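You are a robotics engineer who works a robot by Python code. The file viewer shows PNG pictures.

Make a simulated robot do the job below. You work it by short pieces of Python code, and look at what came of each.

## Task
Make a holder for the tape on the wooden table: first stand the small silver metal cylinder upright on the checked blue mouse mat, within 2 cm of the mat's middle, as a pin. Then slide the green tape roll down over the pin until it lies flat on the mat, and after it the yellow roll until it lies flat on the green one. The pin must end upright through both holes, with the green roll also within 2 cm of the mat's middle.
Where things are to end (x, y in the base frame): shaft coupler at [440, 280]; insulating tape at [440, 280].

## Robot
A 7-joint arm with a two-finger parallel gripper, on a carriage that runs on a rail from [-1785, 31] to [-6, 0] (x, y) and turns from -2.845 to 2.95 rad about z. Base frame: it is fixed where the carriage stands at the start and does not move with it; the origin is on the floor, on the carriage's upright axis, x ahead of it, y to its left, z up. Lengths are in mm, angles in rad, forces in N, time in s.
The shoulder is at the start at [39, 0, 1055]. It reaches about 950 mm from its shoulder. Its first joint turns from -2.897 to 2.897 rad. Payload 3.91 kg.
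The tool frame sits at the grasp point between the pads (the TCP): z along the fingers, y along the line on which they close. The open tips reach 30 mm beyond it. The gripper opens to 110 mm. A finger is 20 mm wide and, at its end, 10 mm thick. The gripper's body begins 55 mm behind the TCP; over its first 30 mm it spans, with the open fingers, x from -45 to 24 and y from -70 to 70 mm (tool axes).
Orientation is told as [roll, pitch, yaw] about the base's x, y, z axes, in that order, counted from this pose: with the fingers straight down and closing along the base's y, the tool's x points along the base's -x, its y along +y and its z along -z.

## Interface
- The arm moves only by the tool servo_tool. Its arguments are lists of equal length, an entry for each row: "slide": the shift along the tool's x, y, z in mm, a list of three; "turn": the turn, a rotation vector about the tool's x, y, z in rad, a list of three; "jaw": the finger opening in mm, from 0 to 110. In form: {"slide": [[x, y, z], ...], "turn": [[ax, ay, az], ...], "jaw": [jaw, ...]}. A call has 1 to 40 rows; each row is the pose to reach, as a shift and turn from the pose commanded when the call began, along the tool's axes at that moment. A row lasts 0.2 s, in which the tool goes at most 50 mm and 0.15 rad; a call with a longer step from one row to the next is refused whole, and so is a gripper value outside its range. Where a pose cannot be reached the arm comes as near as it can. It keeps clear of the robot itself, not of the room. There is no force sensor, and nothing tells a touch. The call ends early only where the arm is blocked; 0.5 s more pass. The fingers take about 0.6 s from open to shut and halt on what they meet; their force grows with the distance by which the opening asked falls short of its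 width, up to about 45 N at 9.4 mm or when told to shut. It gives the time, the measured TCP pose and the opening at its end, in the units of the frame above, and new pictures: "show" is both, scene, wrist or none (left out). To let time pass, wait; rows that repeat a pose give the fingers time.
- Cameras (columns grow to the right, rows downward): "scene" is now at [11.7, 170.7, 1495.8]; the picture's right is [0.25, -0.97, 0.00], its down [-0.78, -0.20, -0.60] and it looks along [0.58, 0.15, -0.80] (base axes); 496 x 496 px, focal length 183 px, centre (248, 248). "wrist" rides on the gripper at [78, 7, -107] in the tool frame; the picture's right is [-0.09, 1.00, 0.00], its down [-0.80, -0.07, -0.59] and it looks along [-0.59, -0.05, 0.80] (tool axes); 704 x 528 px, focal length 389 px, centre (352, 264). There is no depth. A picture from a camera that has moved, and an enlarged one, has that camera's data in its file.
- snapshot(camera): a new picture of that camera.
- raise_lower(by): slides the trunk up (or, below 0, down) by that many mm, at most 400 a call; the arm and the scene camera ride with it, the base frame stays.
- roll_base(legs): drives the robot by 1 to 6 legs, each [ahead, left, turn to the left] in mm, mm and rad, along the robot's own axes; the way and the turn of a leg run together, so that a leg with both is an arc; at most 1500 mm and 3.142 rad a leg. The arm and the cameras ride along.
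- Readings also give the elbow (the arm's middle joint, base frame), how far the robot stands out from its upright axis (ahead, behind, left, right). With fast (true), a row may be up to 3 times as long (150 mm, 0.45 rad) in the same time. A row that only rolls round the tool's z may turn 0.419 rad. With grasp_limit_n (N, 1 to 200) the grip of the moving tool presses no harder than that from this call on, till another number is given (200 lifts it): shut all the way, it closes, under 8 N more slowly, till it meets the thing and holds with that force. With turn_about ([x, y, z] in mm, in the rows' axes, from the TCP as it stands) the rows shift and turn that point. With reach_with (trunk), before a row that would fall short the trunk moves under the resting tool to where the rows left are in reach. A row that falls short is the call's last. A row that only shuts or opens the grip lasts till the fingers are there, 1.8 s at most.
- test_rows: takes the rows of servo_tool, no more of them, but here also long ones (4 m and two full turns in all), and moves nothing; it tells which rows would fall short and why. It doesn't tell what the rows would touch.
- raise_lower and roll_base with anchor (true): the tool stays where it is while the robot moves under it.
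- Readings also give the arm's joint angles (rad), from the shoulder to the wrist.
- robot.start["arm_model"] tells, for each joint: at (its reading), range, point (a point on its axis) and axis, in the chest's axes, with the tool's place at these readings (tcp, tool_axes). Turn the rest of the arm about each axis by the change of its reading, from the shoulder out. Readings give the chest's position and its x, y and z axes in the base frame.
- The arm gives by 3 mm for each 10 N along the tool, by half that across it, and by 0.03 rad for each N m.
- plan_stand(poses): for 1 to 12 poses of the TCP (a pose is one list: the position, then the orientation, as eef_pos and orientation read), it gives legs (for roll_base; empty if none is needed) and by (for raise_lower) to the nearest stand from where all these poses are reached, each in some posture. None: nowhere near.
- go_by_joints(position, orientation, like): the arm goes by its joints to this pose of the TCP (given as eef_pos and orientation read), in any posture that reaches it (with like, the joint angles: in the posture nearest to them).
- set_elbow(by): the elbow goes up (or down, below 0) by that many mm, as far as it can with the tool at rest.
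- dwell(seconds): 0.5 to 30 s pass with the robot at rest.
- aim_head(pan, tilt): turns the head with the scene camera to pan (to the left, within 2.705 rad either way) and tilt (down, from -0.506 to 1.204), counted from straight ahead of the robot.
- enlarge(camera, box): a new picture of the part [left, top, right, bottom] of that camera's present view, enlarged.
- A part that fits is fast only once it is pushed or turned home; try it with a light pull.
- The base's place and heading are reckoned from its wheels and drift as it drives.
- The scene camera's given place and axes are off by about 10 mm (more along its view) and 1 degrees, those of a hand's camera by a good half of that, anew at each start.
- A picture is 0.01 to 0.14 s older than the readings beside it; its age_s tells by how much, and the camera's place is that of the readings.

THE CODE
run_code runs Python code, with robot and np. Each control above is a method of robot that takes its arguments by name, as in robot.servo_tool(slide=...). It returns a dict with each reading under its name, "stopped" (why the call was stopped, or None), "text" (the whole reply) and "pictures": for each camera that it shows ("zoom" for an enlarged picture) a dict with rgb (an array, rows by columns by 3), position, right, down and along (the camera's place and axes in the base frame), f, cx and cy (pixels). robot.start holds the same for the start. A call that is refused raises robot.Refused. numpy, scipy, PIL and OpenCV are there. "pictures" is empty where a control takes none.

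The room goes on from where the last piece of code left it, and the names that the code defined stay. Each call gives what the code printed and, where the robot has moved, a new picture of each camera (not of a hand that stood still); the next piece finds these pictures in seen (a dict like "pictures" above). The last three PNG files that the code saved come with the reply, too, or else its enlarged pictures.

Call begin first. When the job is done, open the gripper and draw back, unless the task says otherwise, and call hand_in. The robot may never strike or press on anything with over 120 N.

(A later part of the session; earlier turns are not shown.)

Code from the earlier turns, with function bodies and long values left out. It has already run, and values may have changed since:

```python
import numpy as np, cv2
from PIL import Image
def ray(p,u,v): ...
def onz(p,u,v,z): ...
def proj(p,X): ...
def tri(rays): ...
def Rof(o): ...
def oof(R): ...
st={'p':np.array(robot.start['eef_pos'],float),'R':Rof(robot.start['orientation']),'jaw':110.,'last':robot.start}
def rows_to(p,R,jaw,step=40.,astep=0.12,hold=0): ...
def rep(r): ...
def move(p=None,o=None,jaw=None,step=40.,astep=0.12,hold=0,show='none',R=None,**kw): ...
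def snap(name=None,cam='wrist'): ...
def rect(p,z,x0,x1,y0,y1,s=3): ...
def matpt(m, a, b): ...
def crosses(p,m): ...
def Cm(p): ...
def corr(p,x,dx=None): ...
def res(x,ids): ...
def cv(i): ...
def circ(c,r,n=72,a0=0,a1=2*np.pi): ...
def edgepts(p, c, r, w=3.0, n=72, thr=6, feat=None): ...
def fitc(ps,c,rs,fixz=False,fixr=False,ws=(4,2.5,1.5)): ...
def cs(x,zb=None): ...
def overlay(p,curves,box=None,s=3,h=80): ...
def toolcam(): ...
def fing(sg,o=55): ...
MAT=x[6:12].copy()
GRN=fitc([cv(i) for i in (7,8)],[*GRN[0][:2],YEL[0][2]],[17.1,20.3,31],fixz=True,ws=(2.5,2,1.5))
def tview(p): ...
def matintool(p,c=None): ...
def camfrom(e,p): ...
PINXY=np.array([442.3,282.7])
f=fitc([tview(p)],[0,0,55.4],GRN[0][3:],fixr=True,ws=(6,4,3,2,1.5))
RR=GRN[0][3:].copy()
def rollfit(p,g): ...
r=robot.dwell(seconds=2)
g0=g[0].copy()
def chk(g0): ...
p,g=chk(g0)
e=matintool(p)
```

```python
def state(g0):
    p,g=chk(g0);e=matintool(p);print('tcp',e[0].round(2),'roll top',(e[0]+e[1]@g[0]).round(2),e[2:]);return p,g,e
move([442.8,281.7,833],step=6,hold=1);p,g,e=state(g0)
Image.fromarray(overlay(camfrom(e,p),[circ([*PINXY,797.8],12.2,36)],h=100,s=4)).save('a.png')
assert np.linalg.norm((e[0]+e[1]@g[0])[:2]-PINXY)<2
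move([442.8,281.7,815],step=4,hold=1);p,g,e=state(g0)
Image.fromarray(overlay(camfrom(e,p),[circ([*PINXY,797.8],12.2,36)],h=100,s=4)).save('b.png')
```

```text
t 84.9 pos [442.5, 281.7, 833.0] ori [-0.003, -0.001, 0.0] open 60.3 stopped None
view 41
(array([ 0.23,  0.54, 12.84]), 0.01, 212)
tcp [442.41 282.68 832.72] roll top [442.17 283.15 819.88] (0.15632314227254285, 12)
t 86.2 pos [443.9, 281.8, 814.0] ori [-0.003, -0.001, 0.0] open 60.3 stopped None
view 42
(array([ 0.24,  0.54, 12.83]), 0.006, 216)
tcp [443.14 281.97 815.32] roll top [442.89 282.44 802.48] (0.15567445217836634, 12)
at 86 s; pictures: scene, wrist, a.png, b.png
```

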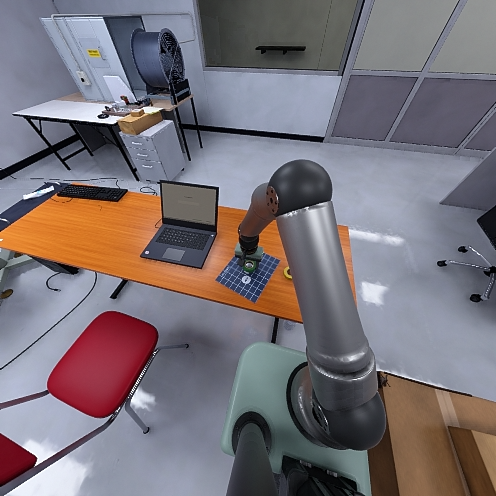

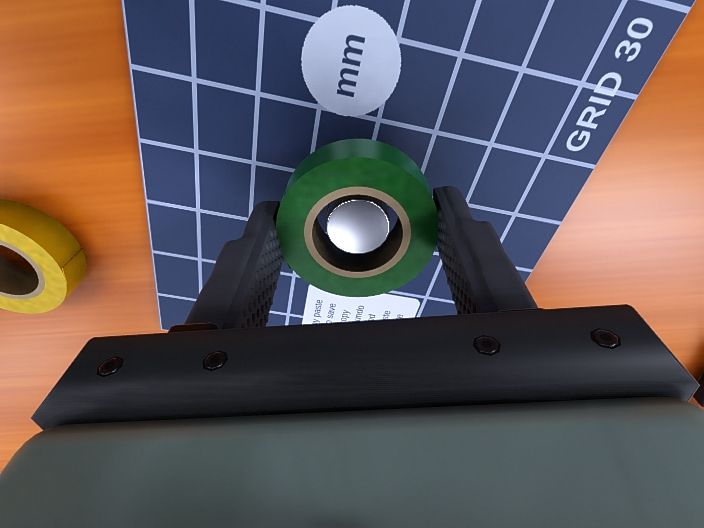

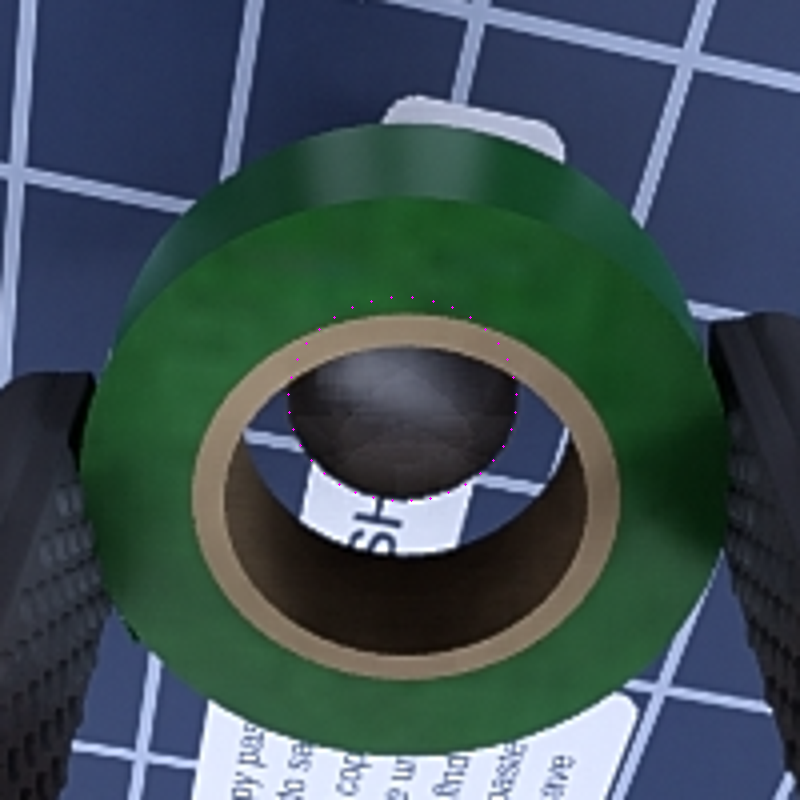

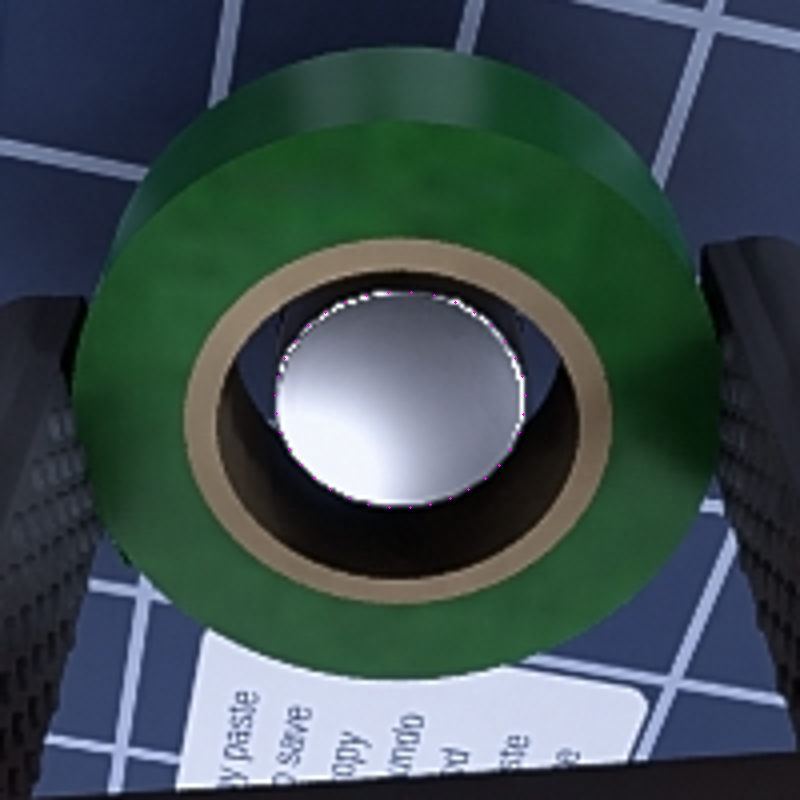

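```python
move([442.5,281.8,790],step=5,hold=1);p,g,e=state(g0)
prev=e[0][2];pz=790
for z in (787,785.5,784.3,783.2):
    move([442.5,281.8,z],step=2,hold=1);p,g,e=state(g0)
    if prev-e[0][2]<0.5*(pz-z): print('touch');break
    prev=e[0][2];pz=z
```

```text
t 87.7 pos [442.1, 281.8, 789.2] ori [-0.005, -0.001, 0.0] open 60.3 stopped None
view 43
(array([ 0.26,  0.53, 12.79]), 0.077, 178)
tcp [442.22 281.76 790.09] roll top [441.94 282.23 777.3 ] (0.18861246246776056, 11)
t 88.4 pos [442.1, 281.3, 786.8] ori [-0.003, -0.001, 0.0] open 60.3 stopped None
view 44
(array([ 0.27,  0.54, 12.7 ]), 0.08, 175)
tcp [442.27 281.83 787.53] roll top [442.   282.31 774.83] (0.18764570728370691, 12)
t 89.0 pos [442.7, 281.4, 785.5] ori [-0.003, -0.001, 0.0] open 60.3 stopped None
view 45
(array([ 0.25,  0.53, 12.74]), 0.079, 171)
tcp [442.4  281.88 786.15] roll top [442.15 282.36 773.41] (0.18955789980443052, 11)
t 89.4 pos [442.7, 281.4, 785.5] ori [-0.003, -0.002, 0.0] open 60.3 stopped None
view 46
(array([ 0.32,  0.52, 12.58]), 0.089, 175)
tcp [442.3  281.82 785.77] roll top [441.98 282.29 773.19] (0.18721353473697405, 11)
touch
at 89 s; pictures: scene, wrist
```

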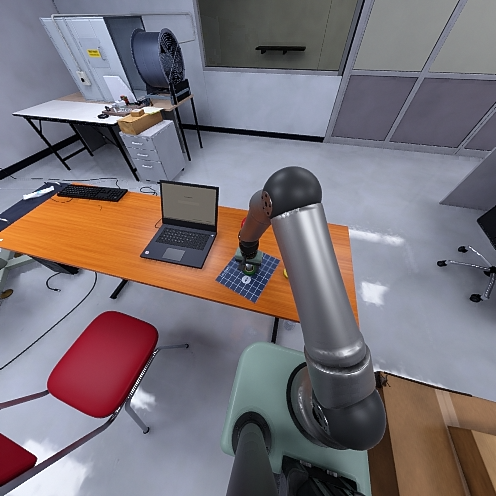

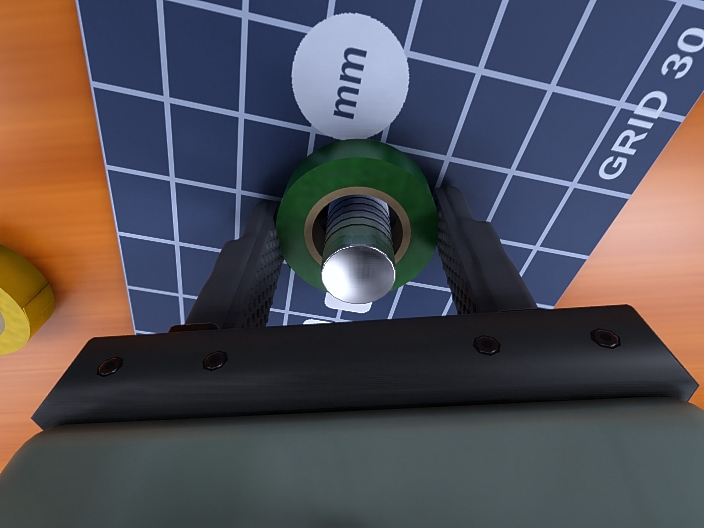

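```python
move([442.5,281.8,785.3],hold=1)
move(jaw=68,hold=2)
move(jaw=86,hold=2)
move([442.5,281.8,860],step=15,hold=1);p=snap('a.png')
e=matintool(p);q=camfrom(e,p)
print('pin',fitc([q],[442.3,282.7,797.8],[12.2],fixz=True))
print('green',fitc([q],[442,282.3,773.2],RR,fixr=True,ws=(2,1.5)))
move([468.5,95.3,860],step=30)
move([468.5,95.3,825],step=15,hold=1);p=snap()
g=rollfit(p,[0,0,55.4]);print(g)
```

```text
t 89.9 pos [442.8, 281.5, 785.5] ori [-0.003, -0.001, 0.0] open 60.3 stopped None
t 90.9 pos [442.8, 281.5, 785.5] ori [-0.003, -0.002, 0.0] open 67.7 stopped None
t 91.9 pos [442.8, 281.5, 785.5] ori [-0.003, -0.002, 0.0] open 85.5 stopped None
t 93.5 pos [442.8, 282.3, 859.2] ori [-0.003, -0.002, 0.0] open 85.5 stopped None
view 47
pin (array([441.99546609, 282.66064285, 797.80000005,  12.22403427]), 0.10411487846626066, 73)
green (array([442.0410951 , 282.31478924, 773.08312232,  17.2348534 ,  20.4033732 ,  30.94297093]), 0.011069831176502731, 187)
t 95.3 pos [467.3, 97.6, 859.9] ori [-0.002, -0.002, 0.002] open 85.5 stopped None
t 96.2 pos [468.5, 96.2, 824.0] ori [-0.003, -0.001, 0.0] open 85.5 stopped None
view 48
(array([ 0.14, -0.46, 55.13]), 0.006, 218)
at 96 s; pictures: scene, wrist, a.png
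```

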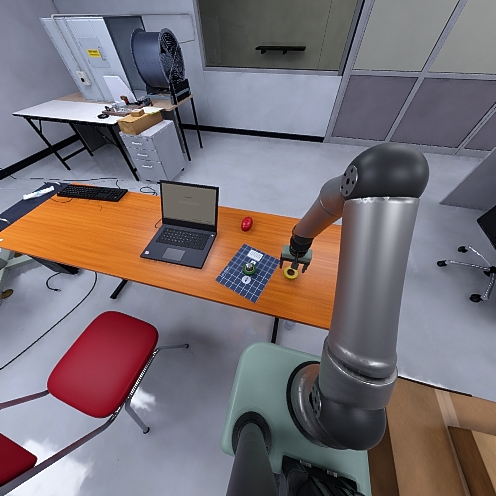

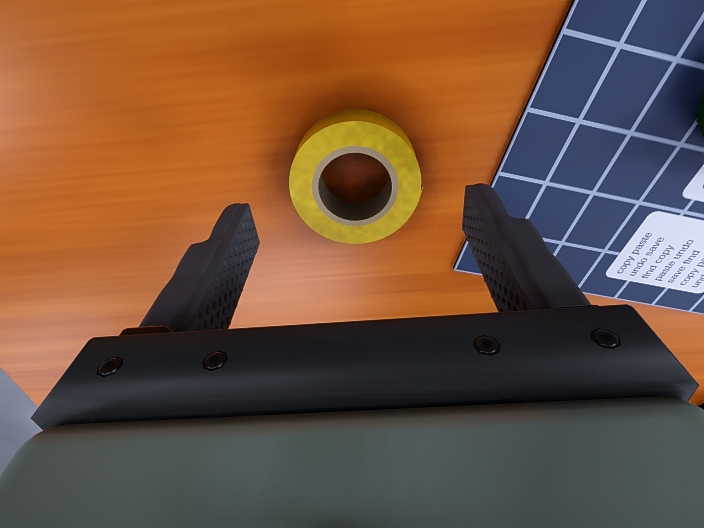

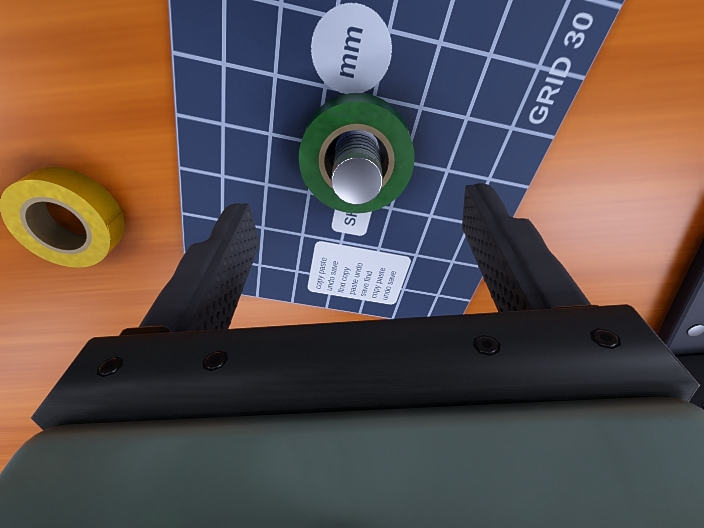

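```python
move([468.5,94.6,783.2],step=10,hold=1); p=snap()
g=rollfit(p,[0,0,13.4]);print(g)
assert np.hypot(*g[0][:2])<3
move(jaw=69,hold=1)
move(jaw=0,hold=4,grasp_limit_n=35); p=snap()
g=rollfit(p,g[0]);print(g);g0=g[0].copy()
move([468.5,94.6,789],step=2.5,hold=1);chk(g0)
r=robot.dwell(seconds=1.5);chk(g0)
move([468.5,94.6,805],step=6);chk(g0)
```

```text
t 97.6 pos [467.0, 94.5, 782.7] ori [-0.003, -0.002, 0.002] open 85.5 stopped None
view 49
(array([ 0.35, -0.09, 13.79]), 0.086, 217)
t 98.3 pos [467.0, 94.5, 782.6] ori [-0.003, -0.002, 0.002] open 68.7 stopped None
t 99.9 pos [467.0, 94.5, 782.6] ori [-0.003, -0.002, 0.002] open 60.7 stopped None
view 50
(array([ 0.05,  0.56, 13.65]), 0.007, 215)
t 100.9 pos [469.4, 95.2, 789.7] ori [-0.003, -0.002, 0.0] open 60.7 stopped None
view 51
(array([ 0.05,  0.56, 13.65]), 0.01, 215)
view 52
(array([ 0.05,  0.56, 13.64]), 0.079, 215)
t 103.4 pos [467.6, 96.0, 805.3] ori [-0.003, -0.002, 0.0] open 60.7 stopped None
view 53
(array([ 0.06,  0.55, 13.61]), 0.01, 215)
at 103 s; pictures: scene, wrist
```

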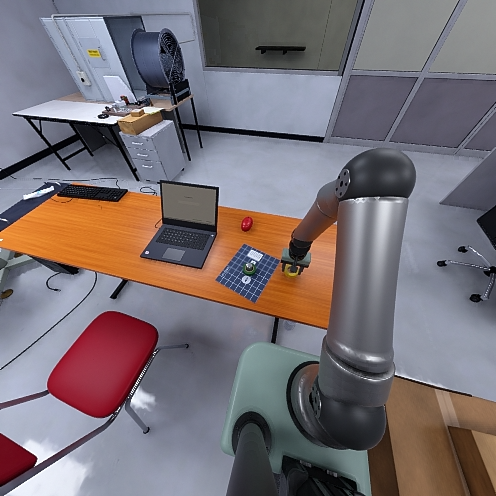

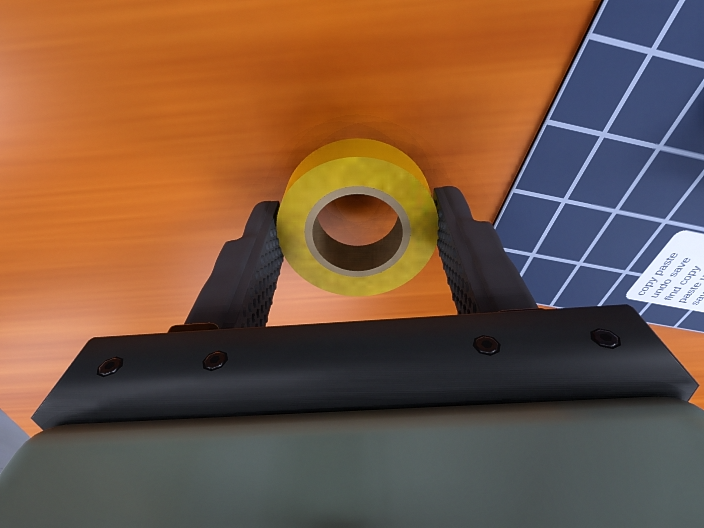

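```python
move([466,115,850],step=10);chk(g0)
move([442.4,281.7,850],step=15,hold=1);p,g,e=state(g0)
assert np.linalg.norm((e[0]+e[1]@g[0])[:2]-PINXY)<3
move([442.4,281.7,834],step=6,hold=1);p,g,e=state(g0)
Image.fromarray(overlay(camfrom(e,p),[circ([*PINXY,797.8],12.2,36)],h=100,s=4)).save('a.png')
```

```text
t 104.8 pos [464.6, 116.6, 850.3] ori [-0.003, -0.002, 0.002] open 60.7 stopped None
view 54
(array([ 0.07,  0.56, 13.61]), 0.08, 216)
t 107.8 pos [441.8, 283.1, 849.5] ori [0.003, 0.001, 0.002] open 60.7 stopped None
view 55
(array([ 0.07,  0.56, 13.62]), 0.088, 214)
tcp [442.12 282.87 849.74] roll top [442.03 283.42 836.12] (0.13599910201114743, 13)
t 108.8 pos [442.0, 283.3, 835.0] ori [0.003, 0.001, 0.002] open 60.7 stopped None
view 56
(array([ 0.05,  0.55, 13.64]), 0.084, 211)
tcp [442.09 281.95 834.43] roll top [442.   282.52 820.79] (0.1513152163123559, 12)
at 109 s; pictures: scene, wrist, a.png
```

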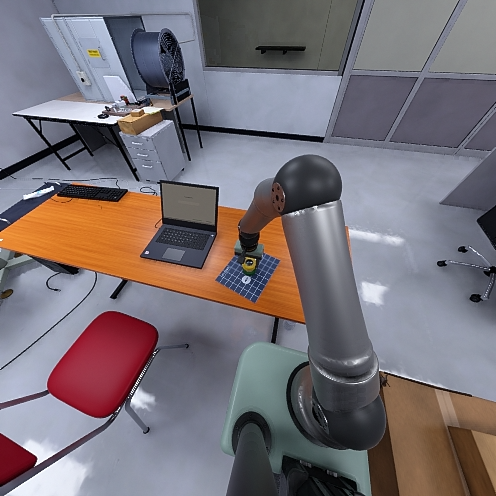

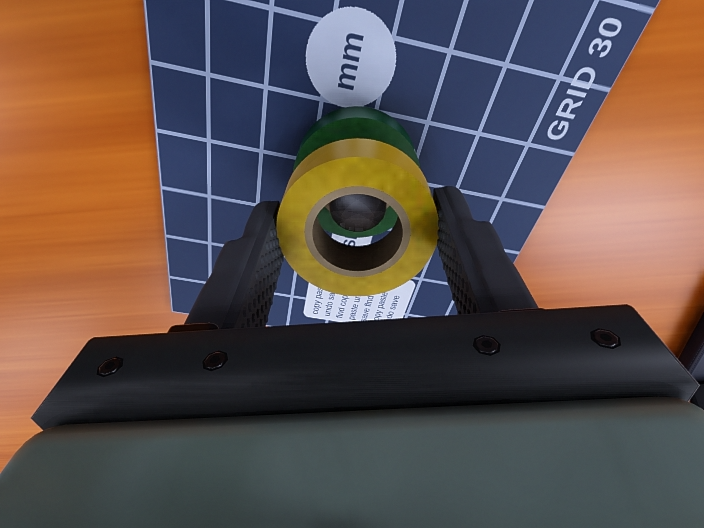

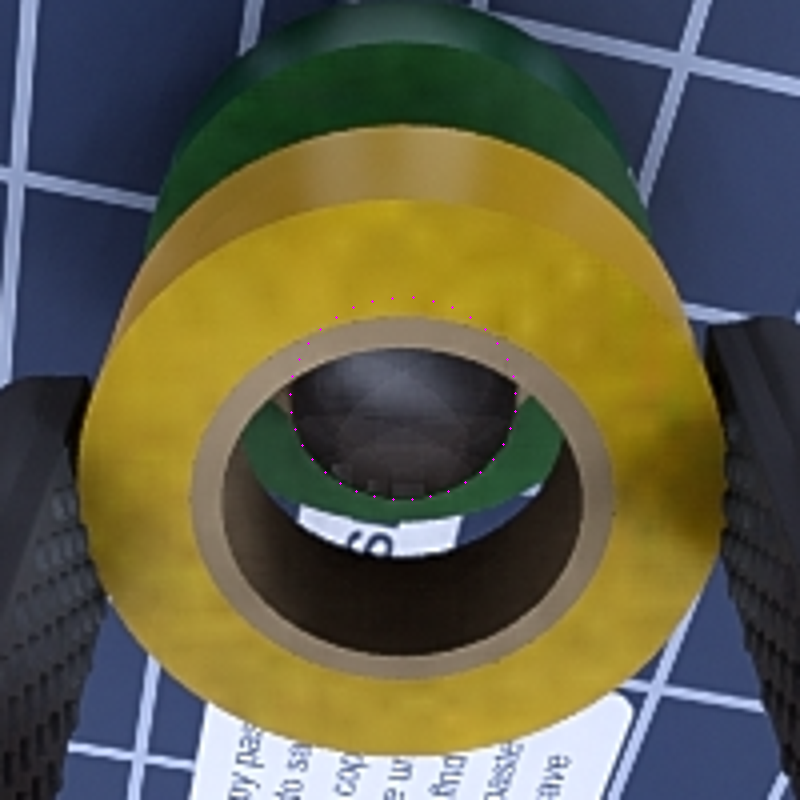

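```python
move([442.3,281.8,810],step=4,hold=1);p,g,e=state(g0)
prev=e[0][2];pz=810
for z in (807,805.5,804.3,803.2):
    move([442.3,281.8,z],step=2,hold=1);p,g,e=state(g0)
    if prev-e[0][2]<0.5*(pz-z): print('touch');break
    prev=e[0][2];pz=z
```

```text
t 110.5 pos [441.0, 283.0, 809.0] ori [0.003, -0.001, 0.002] open 60.7 stopped None
view 57
(array([ 0.07,  0.55, 13.57]), 0.014, 214)
tcp [442.15 282.48 810.74] roll top [442.06 283.06 797.18] (0.15914002609566932, 11)
t 111.2 pos [443.0, 283.2, 806.5] ori [0.003, -0.001, 0.002] open 60.7 stopped None
view 58
(array([ 0.08,  0.55, 13.55]), 0.083, 214)
tcp [442.09 282.47 806.98] roll top [441.99 283.05 793.43] (0.15942575443457355, 11)
t 111.7 pos [442.7, 283.2, 805.6] ori [0.003, -0.001, 0.002] open 60.7 stopped None
view 59
(array([ 0.06,  0.55, 13.58]), 0.076, 203)
tcp [442.16 282.42 805.8 ] roll top [442.06 282.99 792.22] (0.1661344956826748, 12)
t 112.2 pos [442.8, 283.3, 805.4] ori [-0.002, 0.001, 0.001] open 60.7 stopped None
view 60
(array([ 0.07,  0.55, 13.58]), 0.08, 206)
tcp [442.23 282.56 805.71] roll top [442.14 283.12 792.13] (0.1649796460204403, 12)
touch
at 112 s; pictures: scene, wrist
```

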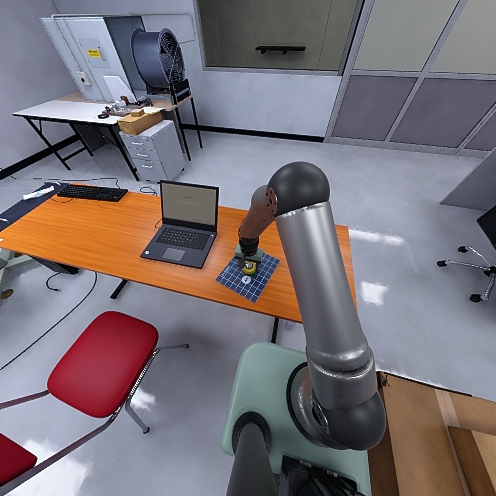

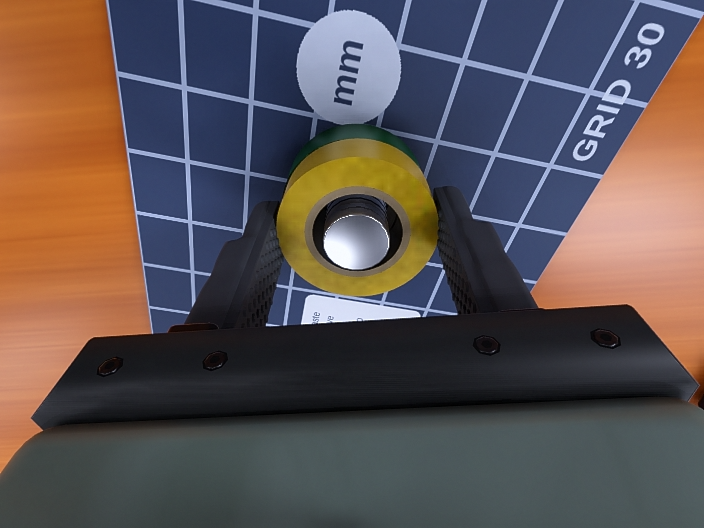

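```python
move([442.3,281.8,805.2],hold=1)
move(jaw=68,hold=2)
move(jaw=100,hold=2)
move([442.3,281.8,880],step=15,hold=1);p=snap('a.png')
e=matintool(p);q=camfrom(e,p)
print('pin',fitc([q],[442.3,282.7,797.8],[12.2],fixz=True))
print('yellow',fitc([q],[442,283,792.1],RR,fixr=True,ws=(2,1.5)))
move([400,200,900],jaw=110)
move([330,270,880],[0,-0.35,0],hold=1);p=snap()
e=matintool(p);q=camfrom(e,p)
c=[442.1,282.7]
Image.fromarray(overlay(q,[circ([*c,797.8],12.2,24),circ([*c,792.1],31,24),circ([*c,773.1],31,24),circ([*c,754.1],31,24)],h=80,s=5)).save('b.png')
print('mat middle',MAT[:2])
```

```text
t 112.7 pos [442.8, 283.3, 805.4] ori [-0.004, 0.001, 0.001] open 60.7 stopped None
t 113.7 pos [442.7, 283.3, 805.3] ori [-0.004, 0.001, 0.001] open 67.6 stopped None
t 114.7 pos [442.8, 283.3, 805.4] ori [-0.004, 0.001, 0.001] open 99.5 stopped None
t 116.1 pos [442.9, 283.4, 879.2] ori [-0.004, 0.001, 0.001] open 99.5 stopped None
view 61
pin (array([441.99061518, 282.64518938, 797.80000004,  12.33707366]), 0.017446398666912444, 73)
yellow (array([442.11016325, 283.07207402, 792.08756935,  17.23481782,  20.40334366,  30.94301024]), 0.11908243420701226, 217)
t 117.2 pos [401.0, 201.1, 898.9] ori [-0.002, 0.0, 0.001] open 109.6 stopped None
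t 118.2 pos [330.8, 270.3, 880.3] ori [0.001, -0.35, 0.001] open 109.6 stopped None
view 62
mat middle [444.02689737 284.77561881]
at 118 s; pictures: scene, wrist, a.png, b.png
```

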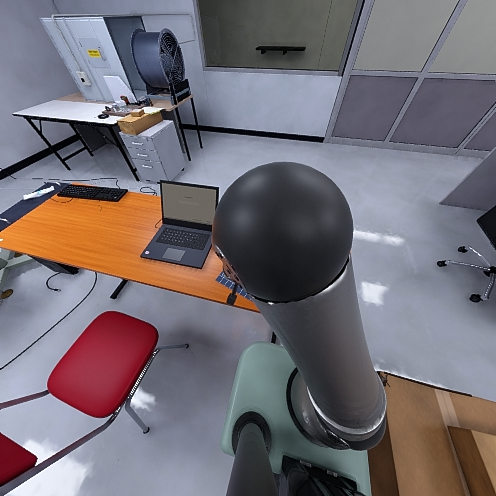

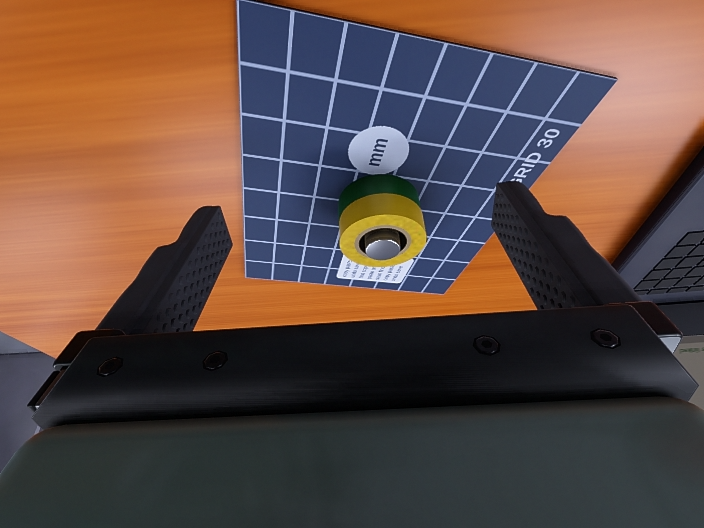

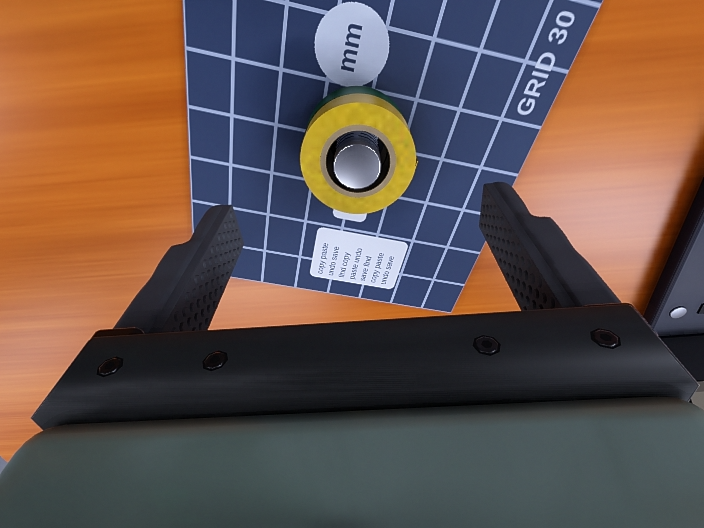

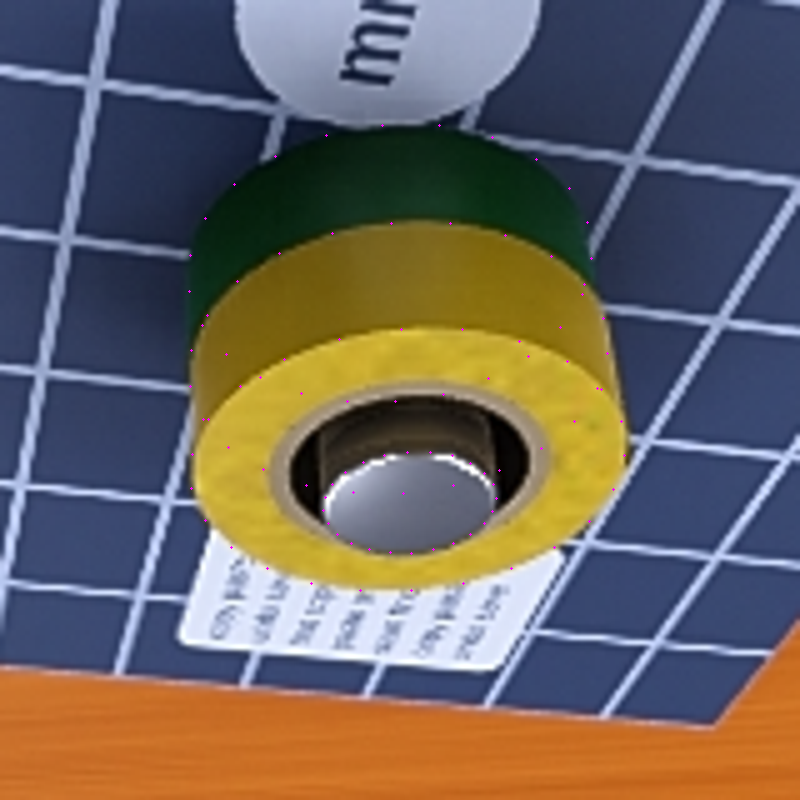

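```python
move([400,150,960],[0,0,0])
move([430,-200,1030],[0,0,0])
robot.dwell(seconds=1)
z=robot.enlarge(camera='scene',box=[205,200,365,340])
```

```text
t 119.7 pos [400.3, 151.4, 959.9] ori [0.003, 0.002, 0.001] open 109.6 stopped None
t 121.9 pos [429.3, -200.1, 1030.8] ori [0.003, 0.0, 0.001] open 109.6 stopped None
at 123 s; pictures: scene, wrist, 183_zoom.png
```

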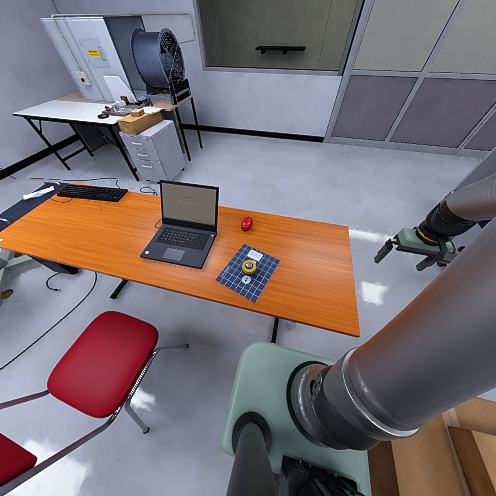

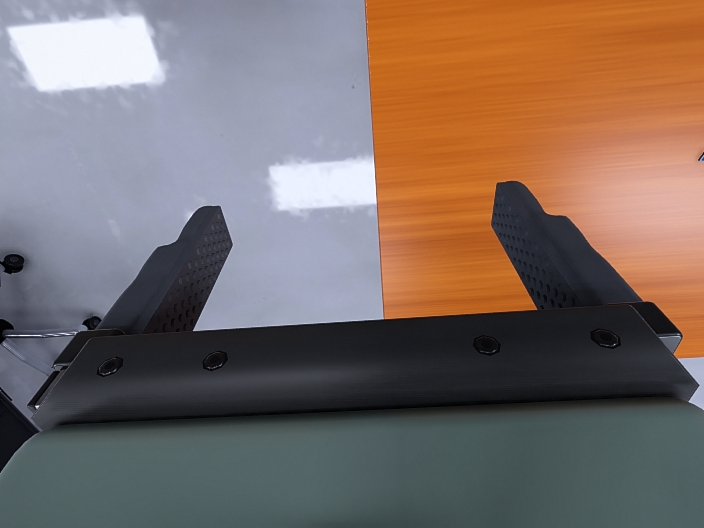

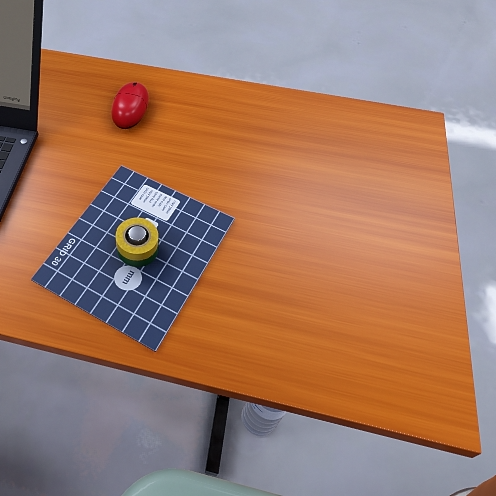

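Request:
hand_in()

```text
Handed in.
```

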